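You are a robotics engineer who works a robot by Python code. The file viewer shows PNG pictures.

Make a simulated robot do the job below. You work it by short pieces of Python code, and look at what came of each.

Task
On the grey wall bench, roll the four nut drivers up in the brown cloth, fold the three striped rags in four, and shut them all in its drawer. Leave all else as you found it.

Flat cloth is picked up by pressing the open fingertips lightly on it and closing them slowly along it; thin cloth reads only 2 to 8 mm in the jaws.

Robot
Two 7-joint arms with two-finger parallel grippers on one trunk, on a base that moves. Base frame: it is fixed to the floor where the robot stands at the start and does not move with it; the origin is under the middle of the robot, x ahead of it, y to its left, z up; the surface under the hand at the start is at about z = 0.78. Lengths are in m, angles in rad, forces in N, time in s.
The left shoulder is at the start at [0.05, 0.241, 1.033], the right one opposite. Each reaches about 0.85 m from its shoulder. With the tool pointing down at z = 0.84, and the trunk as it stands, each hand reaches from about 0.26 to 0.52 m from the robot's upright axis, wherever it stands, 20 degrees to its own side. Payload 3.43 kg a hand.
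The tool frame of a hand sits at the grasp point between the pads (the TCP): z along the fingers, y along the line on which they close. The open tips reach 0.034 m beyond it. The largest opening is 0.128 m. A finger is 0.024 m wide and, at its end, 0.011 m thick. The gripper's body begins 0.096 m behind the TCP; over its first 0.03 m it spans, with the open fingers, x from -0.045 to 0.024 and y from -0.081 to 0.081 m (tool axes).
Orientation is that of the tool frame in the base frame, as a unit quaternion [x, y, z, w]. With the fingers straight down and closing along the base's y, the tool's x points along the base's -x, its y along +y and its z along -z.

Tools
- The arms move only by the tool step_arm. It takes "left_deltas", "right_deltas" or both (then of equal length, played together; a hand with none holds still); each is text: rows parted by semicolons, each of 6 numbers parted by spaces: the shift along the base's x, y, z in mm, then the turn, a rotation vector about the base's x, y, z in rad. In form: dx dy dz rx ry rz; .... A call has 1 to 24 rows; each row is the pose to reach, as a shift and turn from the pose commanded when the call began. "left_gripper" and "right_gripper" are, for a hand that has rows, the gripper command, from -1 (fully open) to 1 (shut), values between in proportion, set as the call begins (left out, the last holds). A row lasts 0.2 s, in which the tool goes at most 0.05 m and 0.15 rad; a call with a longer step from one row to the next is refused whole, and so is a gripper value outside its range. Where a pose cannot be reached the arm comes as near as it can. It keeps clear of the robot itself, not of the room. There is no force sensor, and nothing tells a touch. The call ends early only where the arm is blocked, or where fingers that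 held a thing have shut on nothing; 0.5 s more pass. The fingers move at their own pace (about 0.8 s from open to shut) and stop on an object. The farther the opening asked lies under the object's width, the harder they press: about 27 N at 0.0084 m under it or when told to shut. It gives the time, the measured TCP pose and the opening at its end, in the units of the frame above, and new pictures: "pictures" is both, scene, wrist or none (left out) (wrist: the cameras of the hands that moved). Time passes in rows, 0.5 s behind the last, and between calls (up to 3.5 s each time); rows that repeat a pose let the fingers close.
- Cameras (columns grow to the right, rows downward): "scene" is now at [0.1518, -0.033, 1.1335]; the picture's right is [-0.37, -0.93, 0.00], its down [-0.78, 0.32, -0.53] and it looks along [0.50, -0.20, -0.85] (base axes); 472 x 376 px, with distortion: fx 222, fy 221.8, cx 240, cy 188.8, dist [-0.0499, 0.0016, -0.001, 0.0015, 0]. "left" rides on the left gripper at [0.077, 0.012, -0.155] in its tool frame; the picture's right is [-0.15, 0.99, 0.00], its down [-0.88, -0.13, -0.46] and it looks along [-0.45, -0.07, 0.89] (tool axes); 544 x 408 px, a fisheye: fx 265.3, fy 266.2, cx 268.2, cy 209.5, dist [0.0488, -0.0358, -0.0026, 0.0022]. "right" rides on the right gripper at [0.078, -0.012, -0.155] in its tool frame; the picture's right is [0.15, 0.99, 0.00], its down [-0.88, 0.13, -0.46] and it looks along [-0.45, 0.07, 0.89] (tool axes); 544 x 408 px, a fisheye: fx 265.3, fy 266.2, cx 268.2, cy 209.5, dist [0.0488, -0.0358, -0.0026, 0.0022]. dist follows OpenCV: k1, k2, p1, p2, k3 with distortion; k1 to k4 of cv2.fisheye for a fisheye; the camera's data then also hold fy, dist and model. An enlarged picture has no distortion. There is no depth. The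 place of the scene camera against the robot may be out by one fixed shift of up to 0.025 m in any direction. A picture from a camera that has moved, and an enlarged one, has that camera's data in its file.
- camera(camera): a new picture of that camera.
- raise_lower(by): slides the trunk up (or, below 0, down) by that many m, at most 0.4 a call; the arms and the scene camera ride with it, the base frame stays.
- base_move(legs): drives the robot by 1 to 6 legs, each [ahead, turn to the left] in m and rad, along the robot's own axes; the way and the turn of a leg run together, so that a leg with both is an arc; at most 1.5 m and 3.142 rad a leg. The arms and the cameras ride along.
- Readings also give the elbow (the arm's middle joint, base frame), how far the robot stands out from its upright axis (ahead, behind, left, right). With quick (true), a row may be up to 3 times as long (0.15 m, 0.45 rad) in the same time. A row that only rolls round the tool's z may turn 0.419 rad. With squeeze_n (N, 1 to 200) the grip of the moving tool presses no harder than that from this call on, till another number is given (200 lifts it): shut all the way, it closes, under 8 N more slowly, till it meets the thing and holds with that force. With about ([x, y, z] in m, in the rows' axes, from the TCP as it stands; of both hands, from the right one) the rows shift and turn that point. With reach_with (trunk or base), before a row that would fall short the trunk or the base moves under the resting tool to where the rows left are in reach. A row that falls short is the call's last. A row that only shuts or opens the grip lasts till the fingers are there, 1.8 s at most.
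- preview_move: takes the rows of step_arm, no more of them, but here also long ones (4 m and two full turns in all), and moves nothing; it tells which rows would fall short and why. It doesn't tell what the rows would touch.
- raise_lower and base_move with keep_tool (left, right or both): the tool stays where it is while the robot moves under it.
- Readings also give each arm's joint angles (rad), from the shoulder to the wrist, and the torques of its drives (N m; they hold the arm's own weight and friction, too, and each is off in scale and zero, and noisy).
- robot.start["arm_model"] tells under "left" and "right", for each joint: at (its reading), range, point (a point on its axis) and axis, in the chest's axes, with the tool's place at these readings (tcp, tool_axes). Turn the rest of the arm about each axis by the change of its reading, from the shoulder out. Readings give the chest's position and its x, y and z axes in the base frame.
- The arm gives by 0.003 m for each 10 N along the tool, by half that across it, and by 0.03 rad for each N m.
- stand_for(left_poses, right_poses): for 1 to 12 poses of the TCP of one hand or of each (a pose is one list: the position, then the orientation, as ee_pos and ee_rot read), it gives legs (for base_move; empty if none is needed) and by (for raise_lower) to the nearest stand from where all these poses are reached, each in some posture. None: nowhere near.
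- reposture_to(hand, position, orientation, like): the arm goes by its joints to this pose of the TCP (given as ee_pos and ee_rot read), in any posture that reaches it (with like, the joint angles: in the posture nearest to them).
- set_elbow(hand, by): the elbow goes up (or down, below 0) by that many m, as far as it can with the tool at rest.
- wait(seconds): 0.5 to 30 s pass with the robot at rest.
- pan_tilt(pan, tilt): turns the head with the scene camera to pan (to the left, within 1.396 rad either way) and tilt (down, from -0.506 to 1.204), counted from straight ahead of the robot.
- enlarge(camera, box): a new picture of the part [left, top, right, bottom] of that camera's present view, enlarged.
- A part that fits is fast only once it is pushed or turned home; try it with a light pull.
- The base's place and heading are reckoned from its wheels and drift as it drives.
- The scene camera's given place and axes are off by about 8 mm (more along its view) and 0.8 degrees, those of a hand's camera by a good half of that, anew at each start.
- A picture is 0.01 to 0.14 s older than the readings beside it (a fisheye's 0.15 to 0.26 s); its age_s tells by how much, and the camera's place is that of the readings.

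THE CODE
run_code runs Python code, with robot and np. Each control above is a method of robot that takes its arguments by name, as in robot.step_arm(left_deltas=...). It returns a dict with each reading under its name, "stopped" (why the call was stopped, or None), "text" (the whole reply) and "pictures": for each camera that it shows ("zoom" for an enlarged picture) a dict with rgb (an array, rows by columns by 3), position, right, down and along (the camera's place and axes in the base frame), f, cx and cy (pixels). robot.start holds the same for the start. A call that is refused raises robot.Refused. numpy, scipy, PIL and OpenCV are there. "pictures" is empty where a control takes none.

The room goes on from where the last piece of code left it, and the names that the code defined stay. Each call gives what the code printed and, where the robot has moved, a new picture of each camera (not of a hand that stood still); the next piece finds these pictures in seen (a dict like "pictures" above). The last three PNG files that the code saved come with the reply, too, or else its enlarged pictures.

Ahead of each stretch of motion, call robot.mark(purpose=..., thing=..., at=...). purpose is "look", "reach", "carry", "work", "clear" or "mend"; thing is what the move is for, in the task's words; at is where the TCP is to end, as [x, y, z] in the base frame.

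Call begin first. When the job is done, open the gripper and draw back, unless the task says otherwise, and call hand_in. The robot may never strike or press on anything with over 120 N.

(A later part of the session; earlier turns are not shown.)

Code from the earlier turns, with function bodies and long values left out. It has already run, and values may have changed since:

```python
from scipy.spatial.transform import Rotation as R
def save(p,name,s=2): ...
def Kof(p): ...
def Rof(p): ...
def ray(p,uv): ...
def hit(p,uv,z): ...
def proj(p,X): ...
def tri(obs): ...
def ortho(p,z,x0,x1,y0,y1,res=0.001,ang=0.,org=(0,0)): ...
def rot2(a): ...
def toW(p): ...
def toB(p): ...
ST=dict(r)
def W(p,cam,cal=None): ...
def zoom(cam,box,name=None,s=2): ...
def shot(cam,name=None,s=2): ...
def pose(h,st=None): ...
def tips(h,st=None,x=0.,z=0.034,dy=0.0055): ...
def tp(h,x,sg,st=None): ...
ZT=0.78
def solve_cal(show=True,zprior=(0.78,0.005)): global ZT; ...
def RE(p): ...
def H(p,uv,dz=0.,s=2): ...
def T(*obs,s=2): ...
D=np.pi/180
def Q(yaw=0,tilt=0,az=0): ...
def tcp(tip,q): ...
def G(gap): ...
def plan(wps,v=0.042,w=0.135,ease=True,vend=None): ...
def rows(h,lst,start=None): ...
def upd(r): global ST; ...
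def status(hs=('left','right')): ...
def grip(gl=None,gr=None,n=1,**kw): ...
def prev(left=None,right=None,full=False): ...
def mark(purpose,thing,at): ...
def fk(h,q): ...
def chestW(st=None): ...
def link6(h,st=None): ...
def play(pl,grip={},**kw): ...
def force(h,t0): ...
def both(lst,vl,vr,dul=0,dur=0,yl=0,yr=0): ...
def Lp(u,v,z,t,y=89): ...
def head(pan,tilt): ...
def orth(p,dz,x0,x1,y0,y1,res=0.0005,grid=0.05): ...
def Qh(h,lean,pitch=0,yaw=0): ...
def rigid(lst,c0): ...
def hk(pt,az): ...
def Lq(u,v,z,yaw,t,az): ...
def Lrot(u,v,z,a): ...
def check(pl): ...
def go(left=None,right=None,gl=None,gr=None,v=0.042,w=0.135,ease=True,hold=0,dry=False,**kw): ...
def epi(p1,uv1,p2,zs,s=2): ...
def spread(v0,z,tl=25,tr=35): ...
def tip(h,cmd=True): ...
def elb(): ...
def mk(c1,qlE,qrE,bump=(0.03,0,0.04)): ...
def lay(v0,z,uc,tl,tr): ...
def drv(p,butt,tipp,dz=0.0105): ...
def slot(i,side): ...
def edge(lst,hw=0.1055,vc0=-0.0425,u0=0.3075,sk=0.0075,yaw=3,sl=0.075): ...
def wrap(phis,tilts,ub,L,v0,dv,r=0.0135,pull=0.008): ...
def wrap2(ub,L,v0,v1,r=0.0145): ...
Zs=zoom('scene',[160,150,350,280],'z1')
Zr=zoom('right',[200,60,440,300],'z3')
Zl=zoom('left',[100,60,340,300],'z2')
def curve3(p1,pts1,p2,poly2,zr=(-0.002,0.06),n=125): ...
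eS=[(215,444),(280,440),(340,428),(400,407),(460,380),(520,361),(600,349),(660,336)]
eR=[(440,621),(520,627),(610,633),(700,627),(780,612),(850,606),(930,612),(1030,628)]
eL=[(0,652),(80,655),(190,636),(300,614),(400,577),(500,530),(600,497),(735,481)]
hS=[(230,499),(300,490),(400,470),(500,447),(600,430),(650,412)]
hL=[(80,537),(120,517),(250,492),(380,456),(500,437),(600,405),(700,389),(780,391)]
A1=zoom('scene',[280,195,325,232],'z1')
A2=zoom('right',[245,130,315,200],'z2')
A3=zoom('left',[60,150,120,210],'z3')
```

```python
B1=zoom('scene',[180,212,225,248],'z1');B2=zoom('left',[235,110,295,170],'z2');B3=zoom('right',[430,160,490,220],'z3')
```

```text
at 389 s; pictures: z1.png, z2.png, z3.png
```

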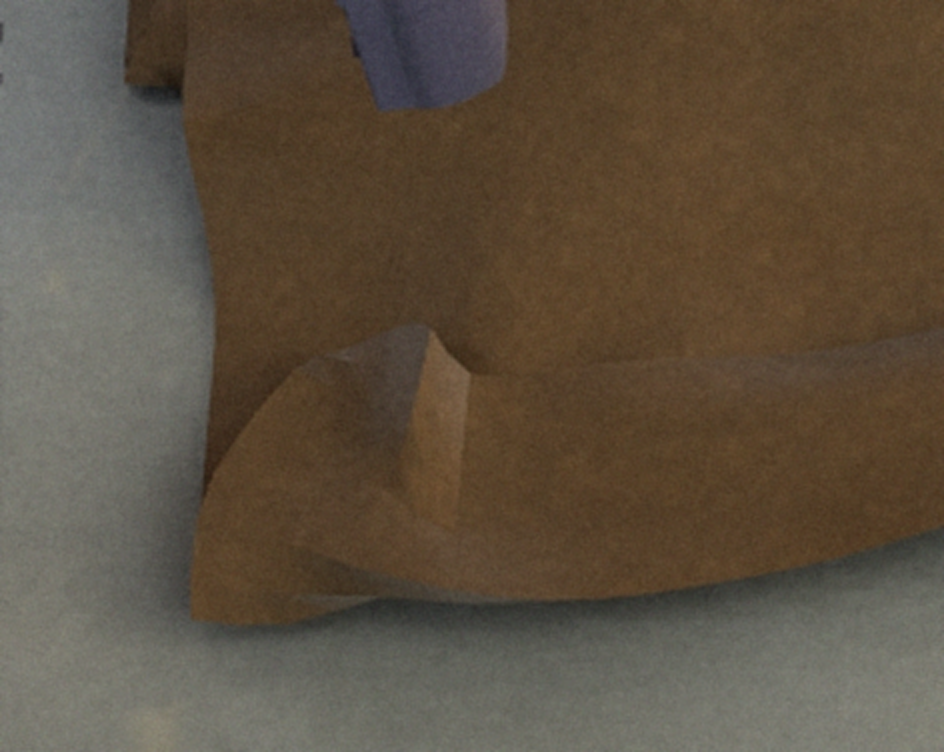

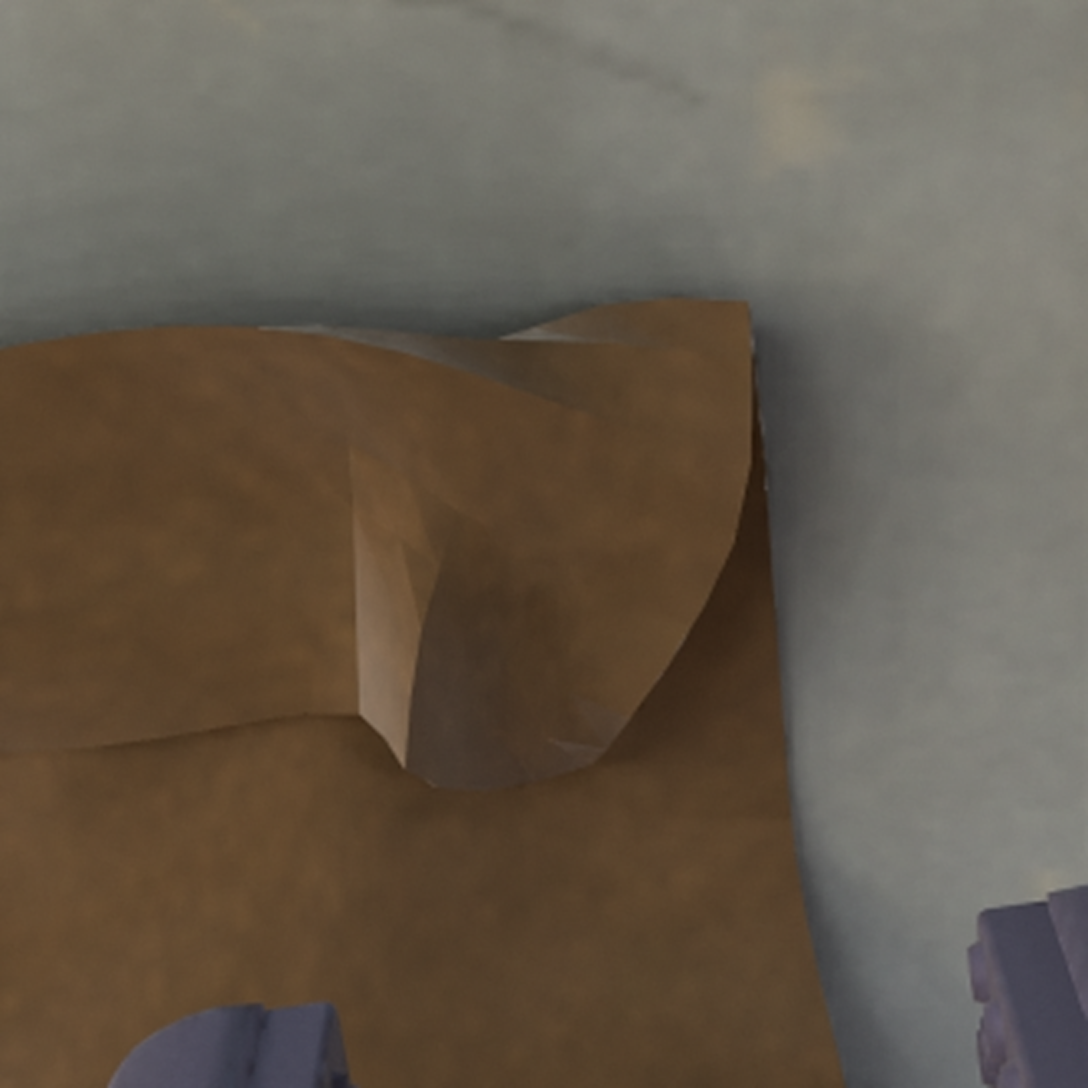

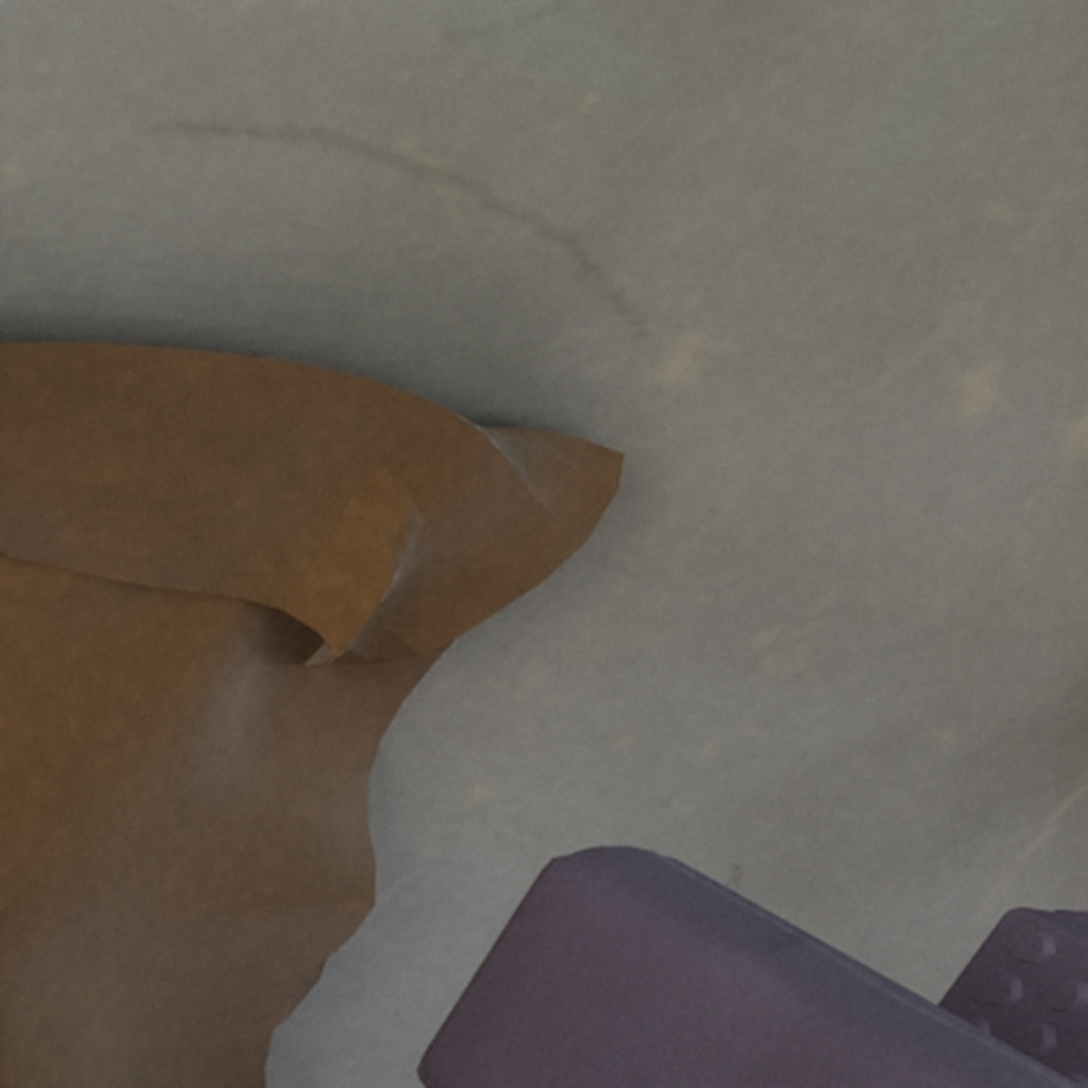

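```python
def TT(*o):
    X,r=T(*o);return np.round(X-[0,0,ZT],4),np.round(np.array(r)*1000,1)
print('R ridge end',TT((A1,(416,267)),(A2,(754,770)),(A3,(416,784))))
print('R ridge front',TT((A1,(440,622)),(A2,(846,230))))
print('R corner',TT((A1,(643,377)),(A2,(335,528)),(A3,(265,683))))
print('R side',TT((A1,(680,477)),(A2,(255,380)),(A3,(279,573))))
print('R front',TT((A1,(488,662)),(A2,(720,163))))
print('L ridge end',TT((B1,(430,328)),(B2,(406,768)),(B3,(332,652))))
print('L ridge foot',TT((B1,(470,372)),(B2,(360,714))))
print('L front',TT((B1,(192,619)),(B2,(749,302)),(B3,(623,455))))
print('L corner',TT((B1,(335,358)),(B2,(603,752))))
```

```text
R ridge end (array([ 0.3872, -0.124 ,  0.0346]), array([0.9, 0.4, 0.6]))
R ridge front (array([ 0.3621, -0.1258,  0.0133]), array([0.7, 0.7]))
R corner (array([ 0.3868, -0.149 ,  0.0173]), array([1. , 0.5, 0.6]))
R side (array([ 0.3832, -0.1551,  0.005 ]), array([0.8, 1. , 0.5]))
R front (array([ 0.3631, -0.1324,  0.0041]), array([0.5, 0.5]))
L ridge end (array([0.3594, 0.0604, 0.0125]), array([0.7, 0.4, 0.4]))
L ridge foot (array([0.3589, 0.0575, 0.0049]), array([0.4, 0.4]))
L front (array([0.3356, 0.0799, 0.0042]), array([0.9, 0.3, 0.7]))
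L corner (array([ 0.364 ,  0.0716, -0.0015]), array([0.1, 0.1]))
at 389 s; pictures: none, as the robot has not moved
```

```python
def Ly(u,v,z,t,yaw=6):
    q=R.from_euler('z',yaw*D)*Q(0,t,0);return (tcp([u,v,ZT+z],q),q)
mark('reach','turned-back end of the brown cloth',[0.362,0.0625,ZT+0.038])
go(left=[Ly(0.362,0.0625,0.025,0),Ly(0.362,0.0625,0.0036,0)],right=[Ly(0.391,-0.125,0.045,-8),Ly(0.389,-0.1245,0.0245,-8)],gl=0.022,gr=0.022,v=[0.03,0.015])
status()
grip(gl=0,gr=0,squeeze_n=8)
print(ST['left_finger_gap'],ST['right_finger_gap'])
Zs=zoom('scene',[160,170,350,280],'z1')
```

```text
left pos [0.3624 0.0627 0.8164] err mm [0.4 0.2 0.2] rot err 0.006 gap 0.0216 q [1.752, 0.435, -1.707, 1.899, -1.429, 1.464, -1.59]
right pos [ 0.3933 -0.1239  0.8369] err mm [-0.4  0.1  0.2] rot err 0.003 gap 0.022 q [1.894, 0.539, -1.862, 1.742, -1.199, 1.482, -2.117]
t 390.3 chest z 1.0321
0.0022 0.0022
at 393 s; pictures: scene, right, left, z1.png
```

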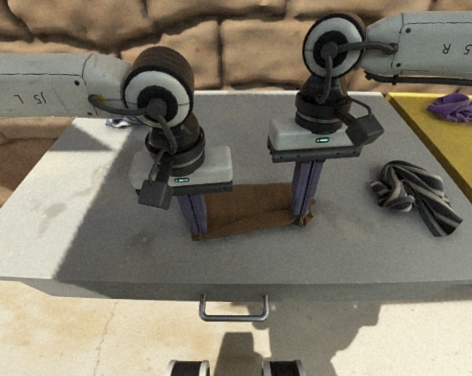

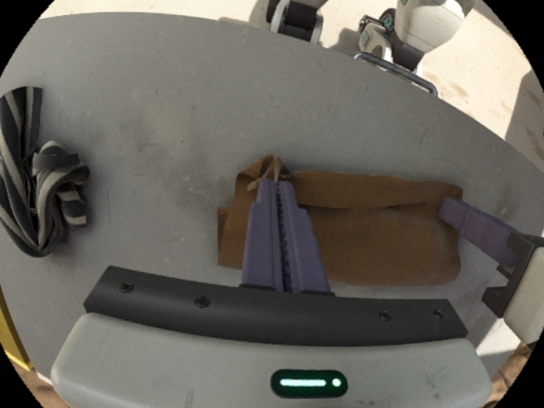

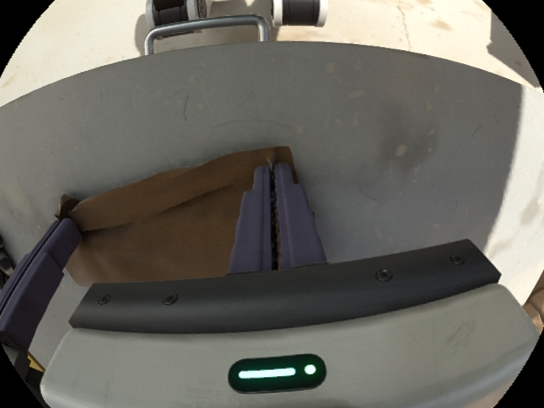

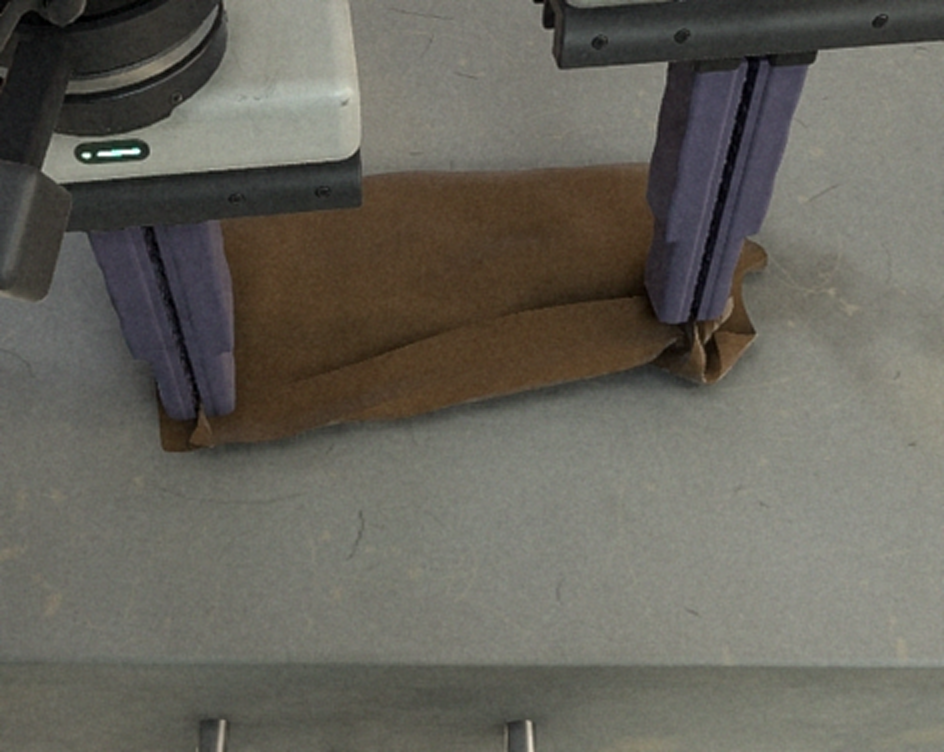

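```python
mark('work','end of the brown cloth, laid straight',[0.325,0.065,ZT+0.045])
go(left=[Ly(0.354,0.063,0.022,7),Ly(0.340,0.063,0.026,16),Ly(0.327,0.063,0.016,24)],right=[Ly(0.381,-0.127,0.036,3),Ly(0.366,-0.130,0.032,14),Ly(0.352,-0.132,0.016,24)],v=0.012,w=0.1)
status()
Zs=zoom('scene',[160,170,350,280],'z1');Zr=zoom('right',[200,80,440,320],'z3');Zl=zoom('left',[80,60,320,300],'z2')
```

```text
left pos [0.3133 0.0611 0.8261] err mm [ 0.  -0.5  0.5] rot err 0.009 gap 0.0022 q [1.894, 0.337, -1.787, 2.346, -1.799, 1.496, -1.016]
right pos [ 0.3378 -0.1323  0.8261] err mm [-0.4  1.2  0.5] rot err 0.007 gap 0.0022 q [2.016, 0.724, -1.967, 2.463, -1.868, 1.274, -1.459]
t 394.6 chest z 1.0322
at 395 s; pictures: scene, right, left, z1.png, z3.png, z2.png
```

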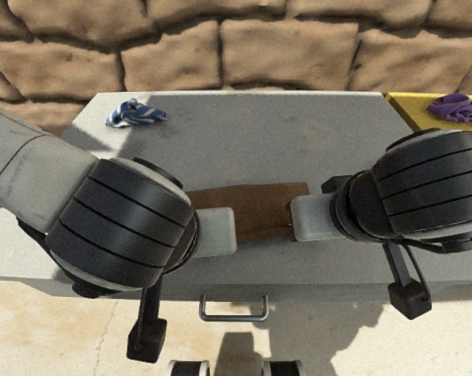

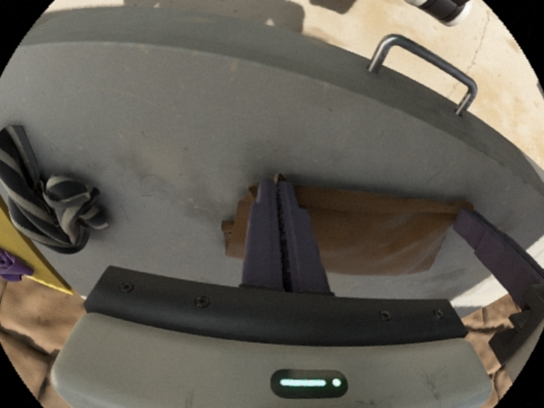

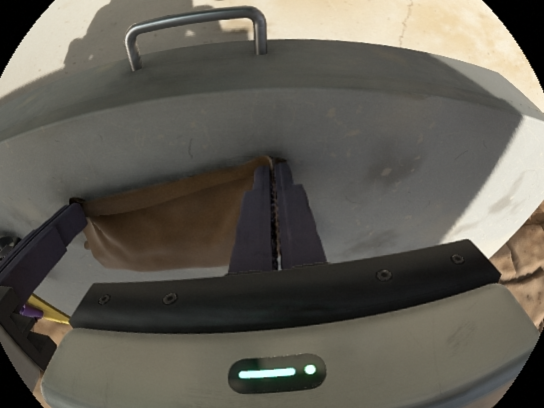

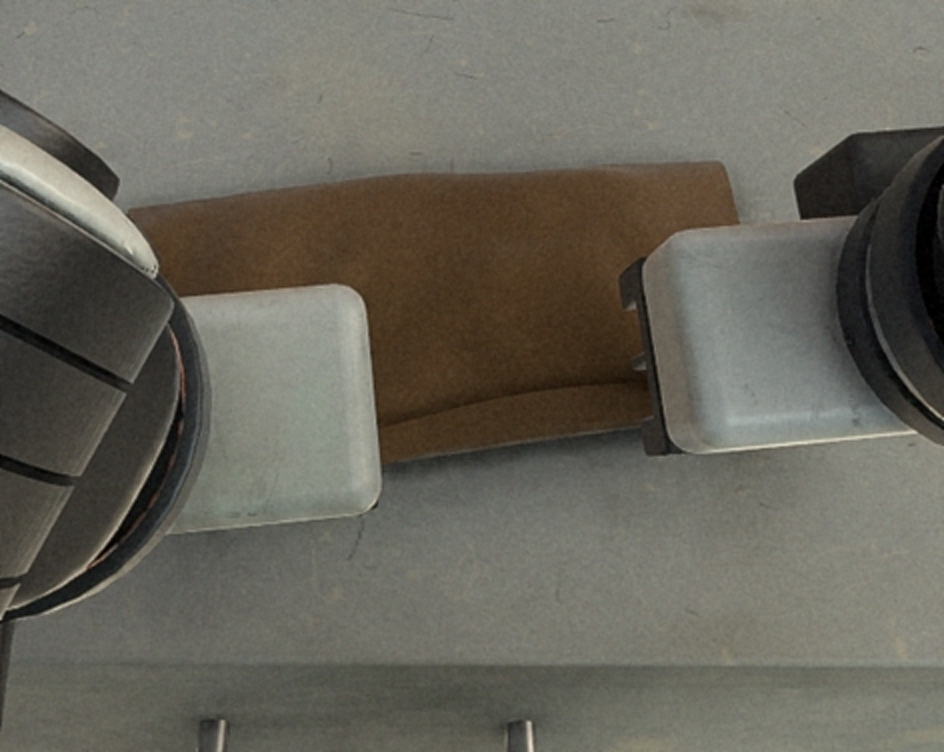

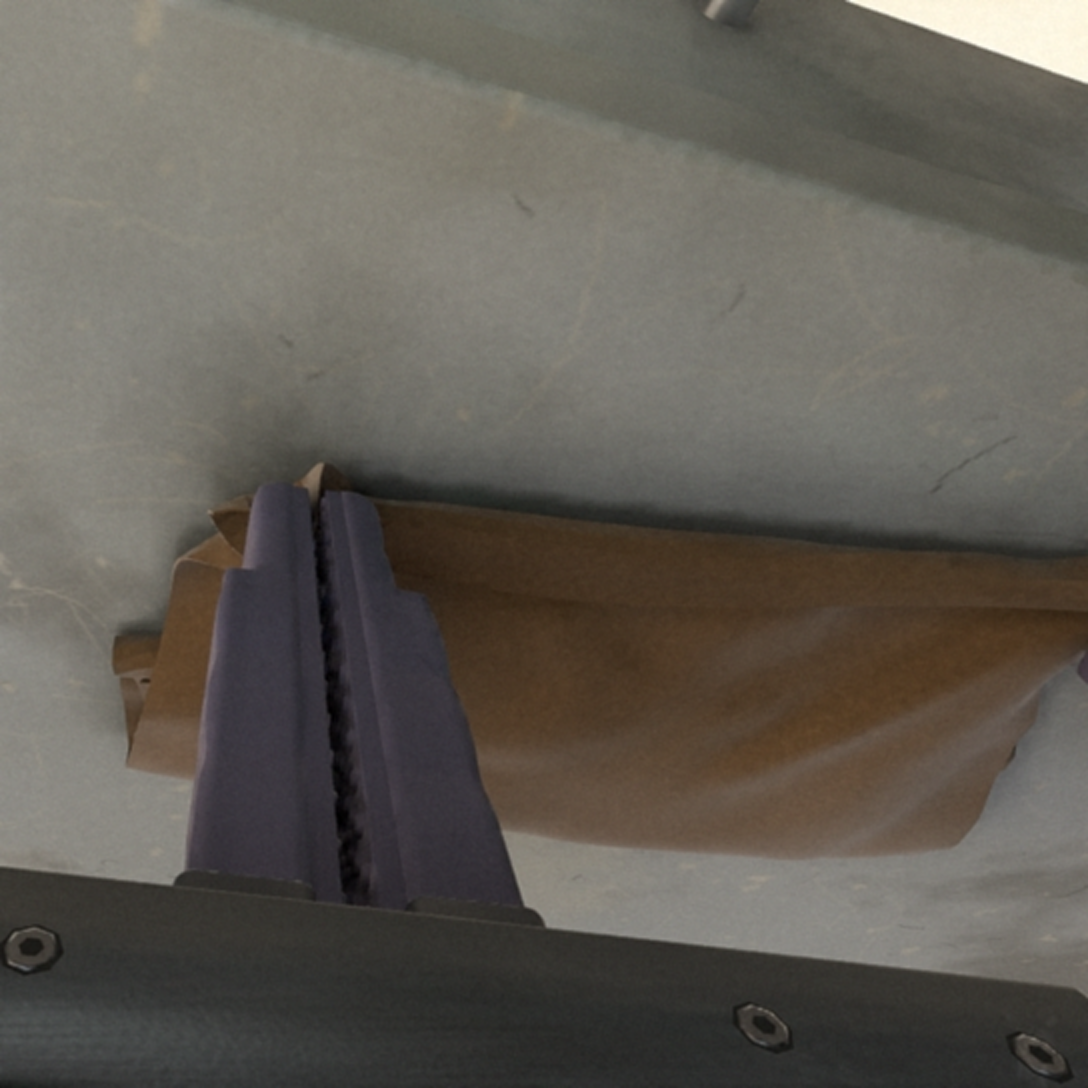

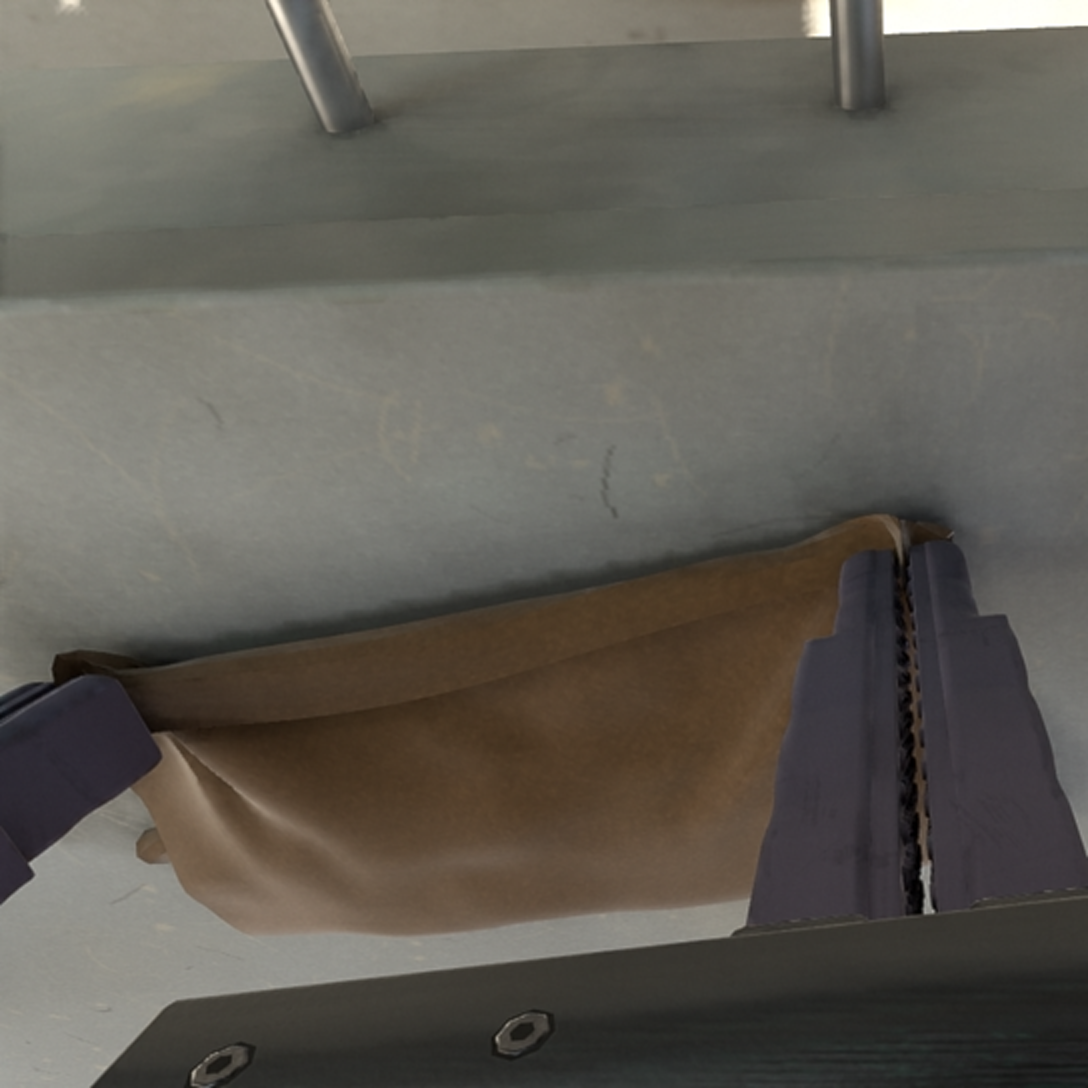

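```python
grip(gl=0.024,gr=0.024,squeeze_n=200)
go(left=[Ly(0.322,0.063,0.036,18)],right=[Ly(0.347,-0.132,0.036,18)],v=0.025)
go(left=[Ly(0.362,0.05,0.04,4,8)],right=[Ly(0.385,-0.13,0.04,4,8)],gl=0.09,gr=0.08,v=0.02)
status()
Zs=zoom('scene',[160,170,350,280],'z1');Zr=zoom('right',[200,60,440,300],'z3');Zl=zoom('left',[80,60,320,300],'z2')
```

```text
left pos [0.3593 0.0498 0.8524] err mm [-0.4  0.1 -0.1] rot err 0.004 gap 0.0904 q [1.833, 0.4, -1.665, 1.929, -1.41, 1.499, -1.494]
right pos [ 0.3821 -0.1303  0.8522] err mm [-0.6  0.  -0.3] rot err 0.001 gap 0.0799 q [2.0, 0.646, -1.883, 1.993, -1.339, 1.365, -2.0]
t 397.5 chest z 1.0317
at 398 s; pictures: scene, right, left, z1.png, z3.png, z2.png
```

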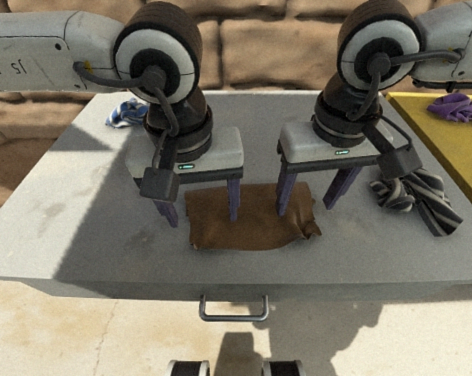

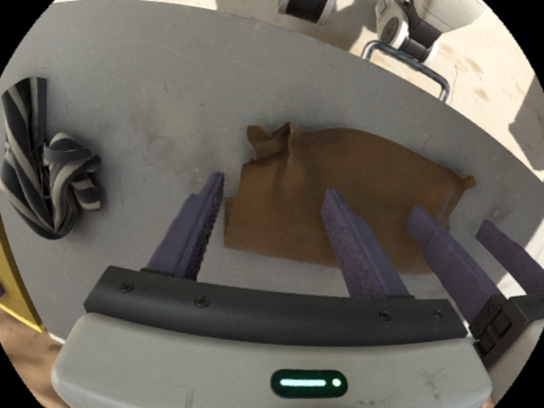

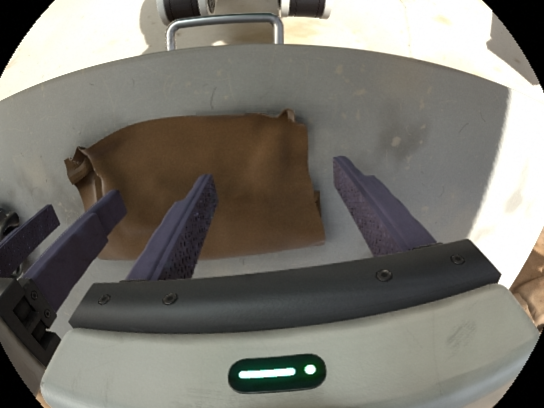

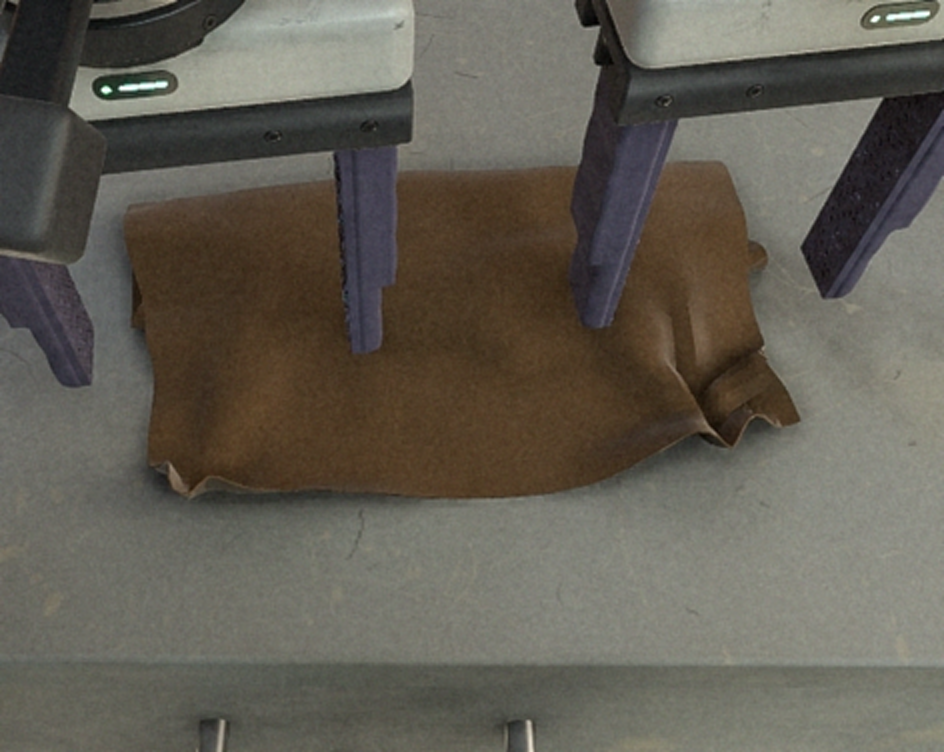

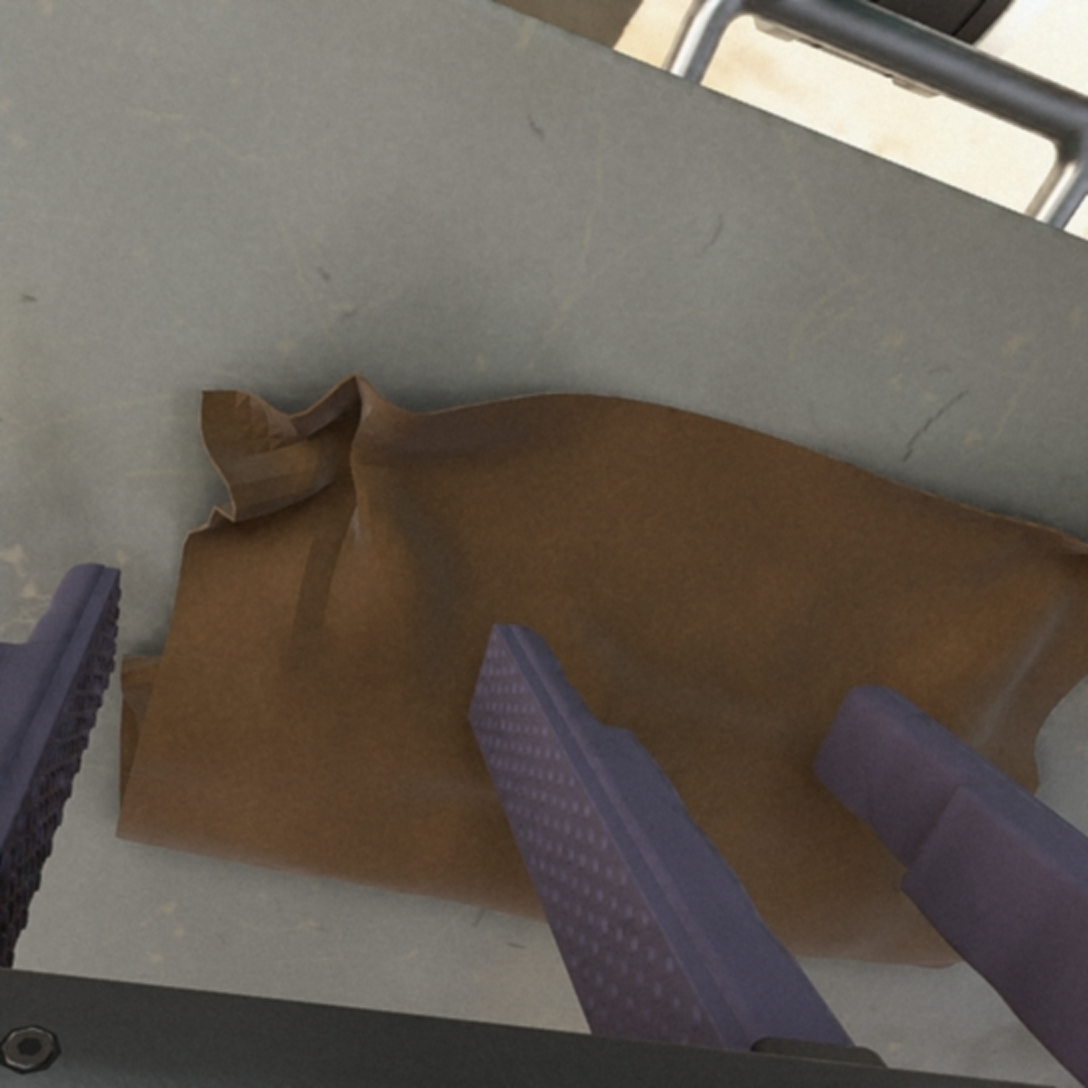

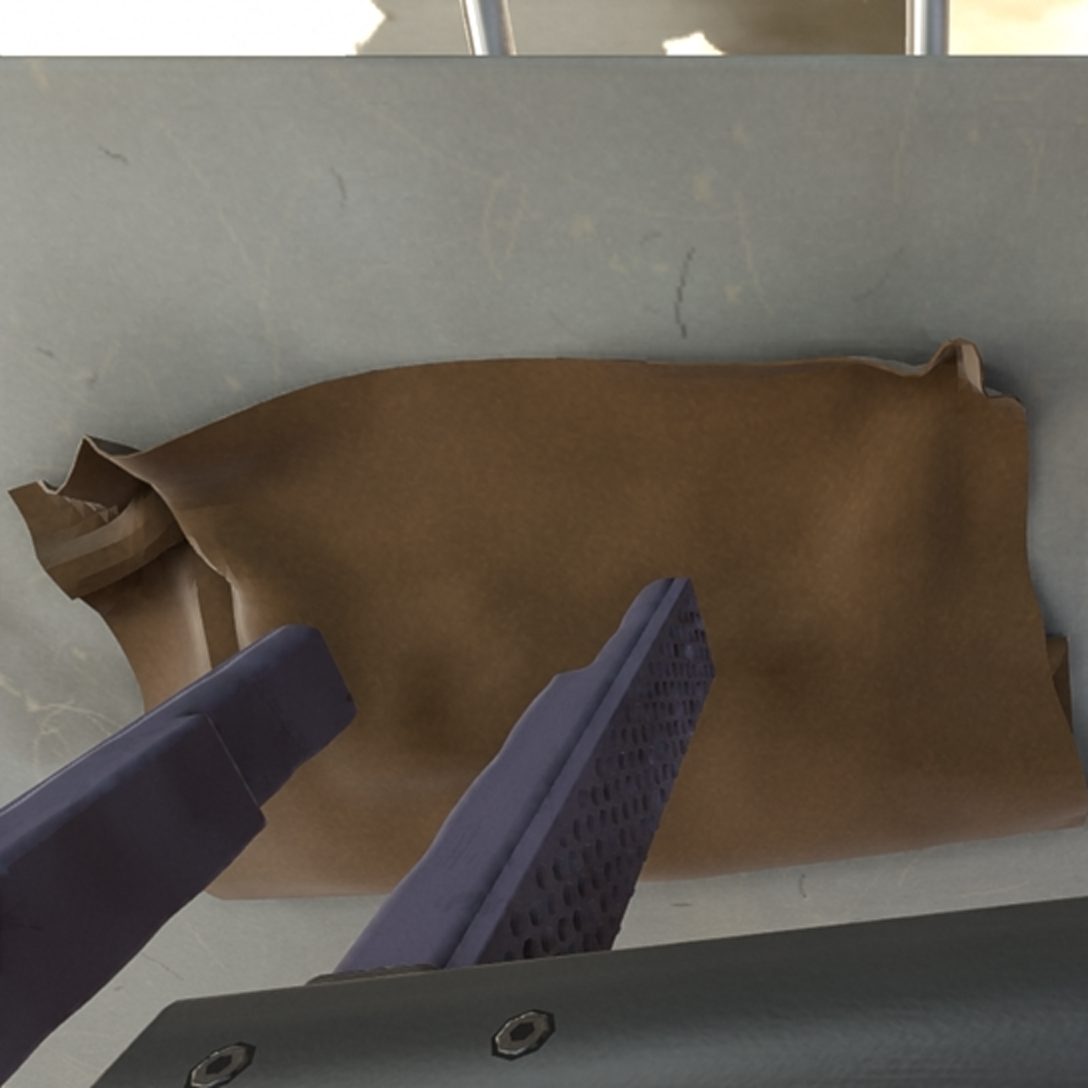

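```python
def Lh(h,u,v,z,lean=6,yaw=5,pitch=0):
    q=Qh(h,lean,pitch,yaw);return (tcp([u,v,ZT+z],q),q)
mark('reach','ends of the rolled brown cloth',[0.42,0.087,ZT+0.04])
go(left=[Lq(0.392,0.085,0.058,50,0,0),Lh('left',0.421,0.095,0.05)],right=[Lq(0.415,-0.155,0.058,-38,0,0),Lh('right',0.444,-0.163,0.05)],gl=0.085,gr=0.075)
status();elb()
Zs=zoom('scene',[160,160,350,270],'z1');Zr=zoom('right',[150,40,400,290],'z3');Zl=zoom('left',[140,40,390,290],'z2')
```

```text
left pos [0.4206 0.0981 0.8623] err mm [-0.1 -0.5 -0.1] rot err 0.005 gap 0.0853 q [1.885, 0.553, -1.759, 1.752, -1.279, 1.41, -0.323]
right pos [ 0.4445 -0.1668  0.8624] err mm [ 0.2 -0.3  0. ] rot err 0.002 gap 0.0749 q [2.049, 0.665, -2.014, 1.696, -1.141, 1.326, -0.752]
t 400.7 chest z 1.0309
elbows [0.2825 0.3891 1.112 ] [ 0.2525 -0.4161  1.141 ]
at 401 s; pictures: scene, right, left, z1.png, z3.png, z2.png
```

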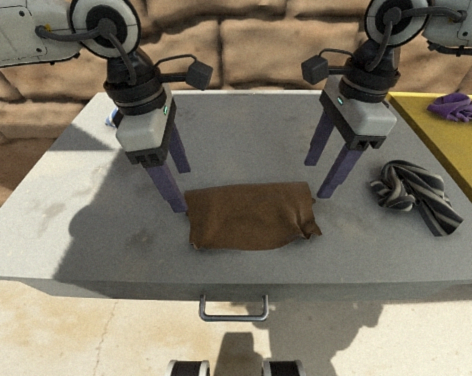

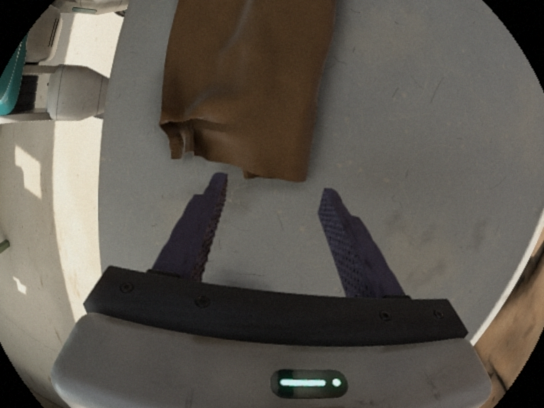

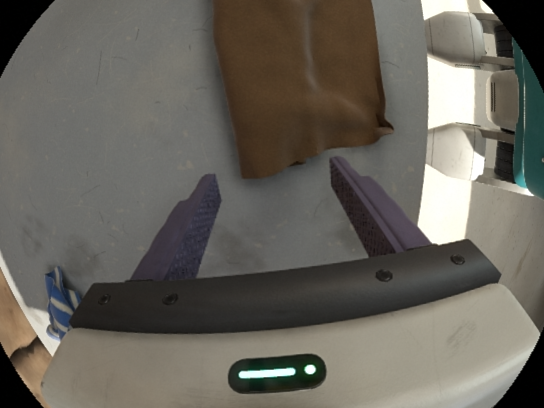

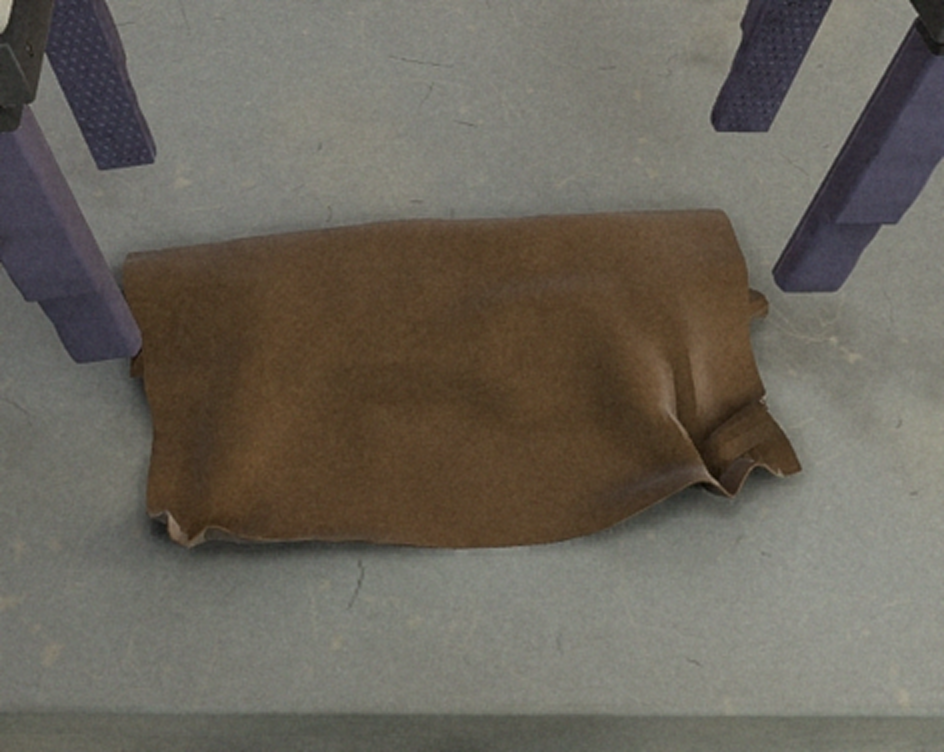

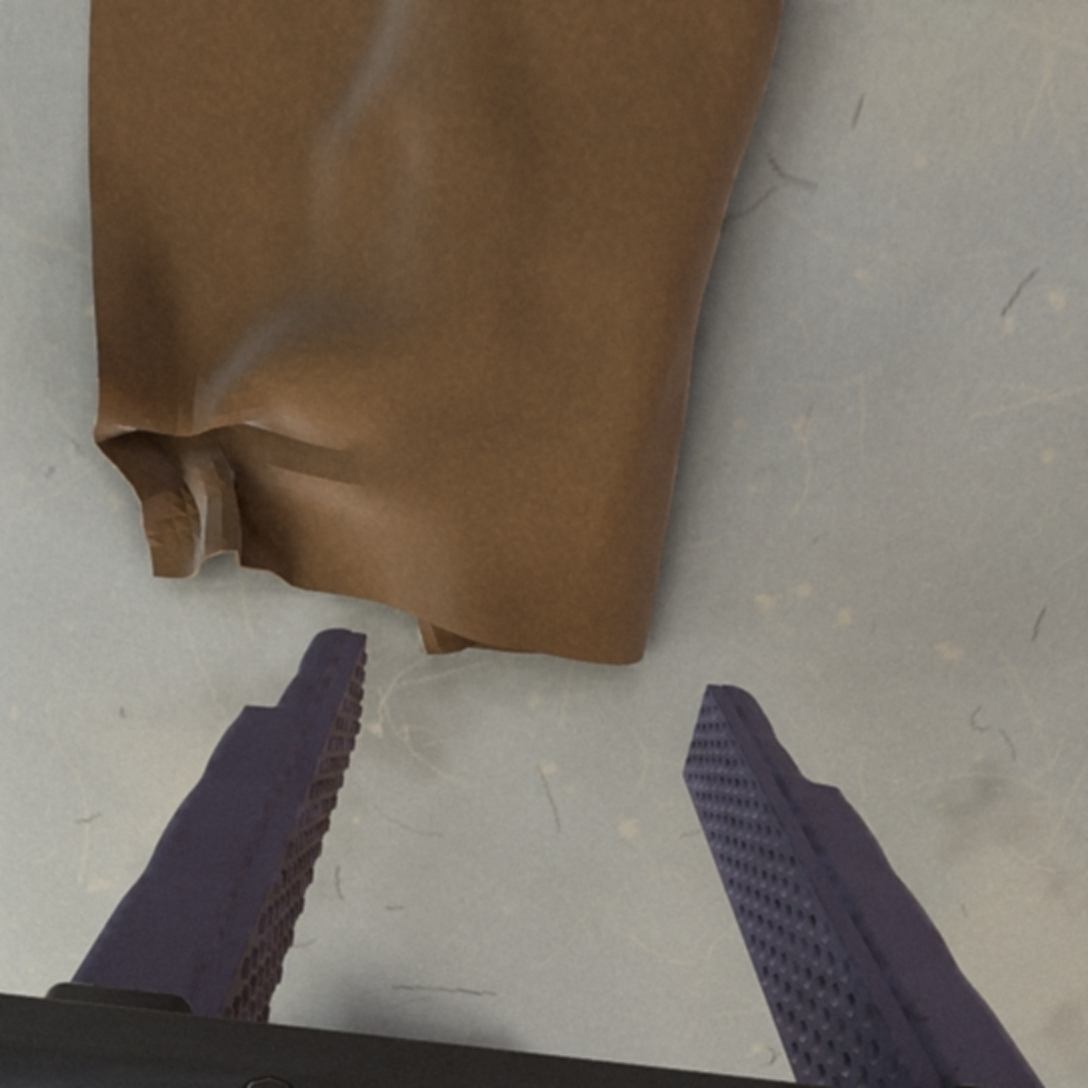

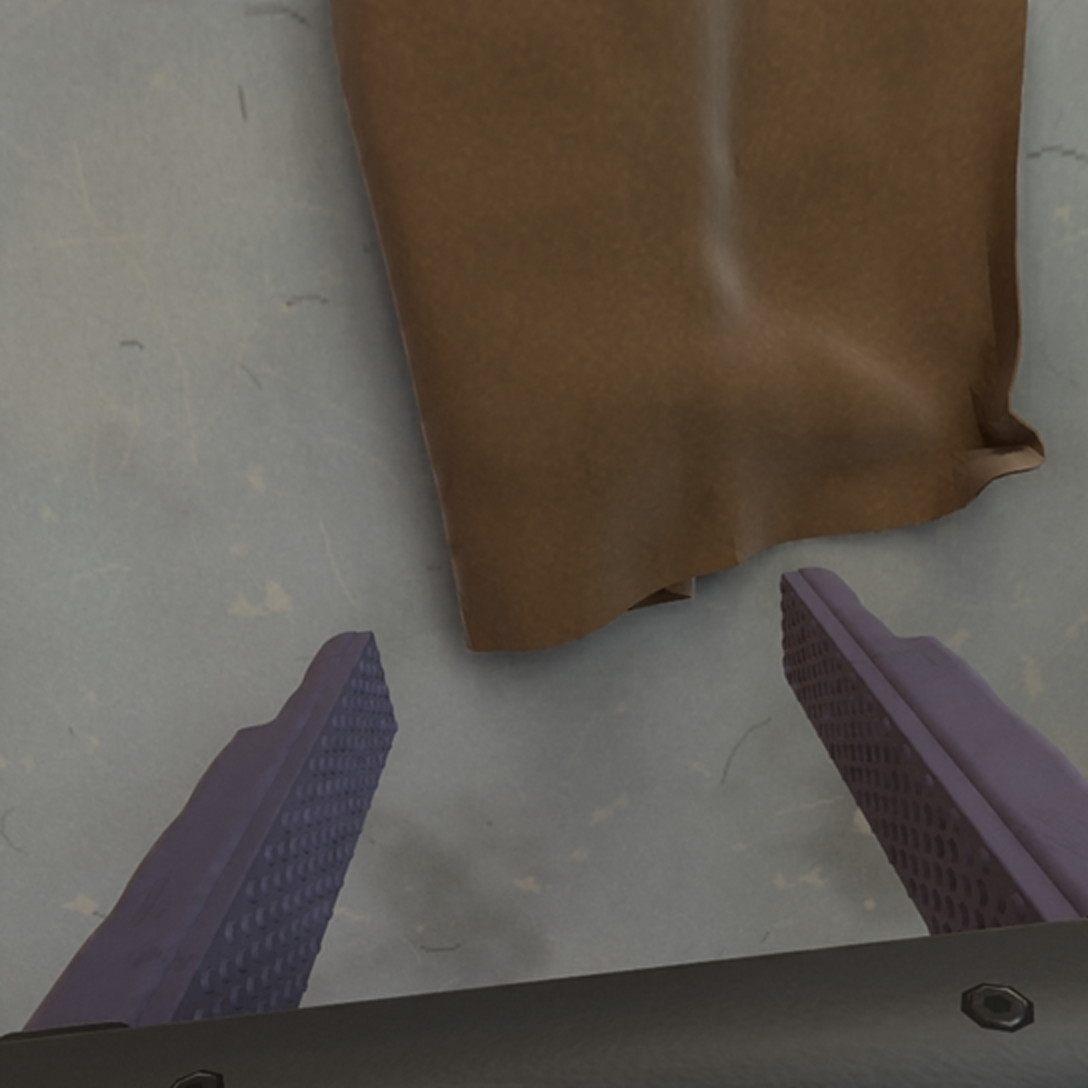

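```python
print('L far',TT((Zl,(467,650)),(Zs,(127,256))),H(Zl,(467,650),0.012))
print('L near',TT((Zl,(691,598)),(Zs,(132,377))))
print('R far',TT((Zr,(642,660)),(Zs,(722,211))),H(Zr,(642,660),0.012))
print('R near',TT((Zr,(427,653)),(Zs,(766,313))))
print('outer L');curve3(Zl,[(560,644),(630,608),(700,577),(780,541),(900,528)],Zs,[(127,256),(122,290),(135,335),(143,352),(146,390),(154,435),(148,510)])
print('outer R');curve3(Zr,[(560,655),(470,646),(410,612),(320,590)],Zs,[(722,211),(738,240),(747,275),(750,330),(753,362),(765,395)])
for uv in ((395,300),(350,110)): print('far side L',H(Zl,uv,0.015))
for uv in ((690,370),(725,220),(780,20)): print('far side R',H(Zr,uv,0.015))
```

```text
L far (array([0.4515, 0.1051, 0.0071]), array([0.6, 0.6])) [[0.4508 0.1044 0.7906]]
L near (array([0.3922, 0.0953, 0.0016]), array([1.1, 1.1]))
R far (array([ 0.4764, -0.1578,  0.0069]), array([1.6, 1.6])) [[ 0.4756 -0.1552  0.7906]]
R near (array([ 0.4201, -0.1676,  0.0052]), array([0.5, 0.5]))
outer L
(560, 644) [0.4267 0.1034 0.015 ] px 5.4 sens 0.6 px/mm
(630, 608) [0.409  0.0943 0.019 ] px 0.0 sens 0.5 px/mm
(700, 577) [0.3923 0.0869 0.0225] px 0.2 sens 0.5 px/mm
(780, 541) [0.37   0.0824 0.005 ] px 0.3 sens 0.4 px/mm
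(900, 528) [0.3543 0.0744 0.047 ] px 0.4 sens 0.2 px/mm
outer R
(560, 655) [ 0.4532 -0.1573  0.0185] px 0.2 sens 0.8 px/mm
(470, 646) [ 0.4311 -0.1654 -0.002 ] px 3.5 sens 0.4 px/mm
(410, 612) [ 0.4137 -0.1553  0.0185] px 0.1 sens 0.4 px/mm
(320, 590) [ 0.3887 -0.1589  0.001 ] px 0.4 sens 0.2 px/mm
far side L [[0.4586 0.0232 0.7936]]
far side L [[ 0.4635 -0.0127  0.7936]]
far side R [[ 0.4658 -0.0849  0.7936]]
far side R [[ 0.4641 -0.0537  0.7936]]
far side R [[ 0.4636 -0.0162  0.7936]]
at 401 s; pictures: none, as the robot has not moved
```

```python
PL=np.array([0.4235,0.087]);PR=np.array([0.447,-0.152])
go(left=[Lh('left',PL[0],PL[1]+0.002,0.025,4,7),Lh('left',*PL,0.003,4,7)],right=[Lh('right',PR[0],PR[1]-0.002,0.025,4,7),Lh('right',*PR,0.003,4,7)],gl=0.078,gr=0.073,v=[0.03,0.015])
status()
grip(gl=0,gr=0,squeeze_n=7)
status()
Zs=zoom('scene',[160,160,350,270],'z1');Zr=zoom('right',[170,40,400,270],'z3');Zl=zoom('left',[150,30,380,260],'z2')
```

```text
left pos [0.4234 0.0896 0.8159] err mm [0.2 0.2 0.4] rot err 0.002 gap 0.0785 q [1.813, 0.501, -1.813, 1.74, -1.363, 1.347, -0.257]
right pos [ 0.4473 -0.1546  0.8151] err mm [-0.  -0.2 -0.4] rot err 0.005 gap 0.072 q [1.977, 0.599, -2.066, 1.693, -1.206, 1.236, -0.744]
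t 401.9 chest z 1.0315
left pos [0.423  0.0894 0.8158] err mm [-0.2  0.1  0.3] rot err 0.004 gap 0.0076 q [1.81, 0.501, -1.81, 1.738, -1.363, 1.349, -0.257]
right pos [ 0.4477 -0.154   0.8157] err mm [0.4 0.4 0.2] rot err 0.007 gap 0.0068 q [1.976, 0.599, -2.063, 1.688, -1.203, 1.237, -0.745]
t 407.2 chest z 1.0315
at 407 s; pictures: scene, right, left, z1.png, z3.png, z2.png
```

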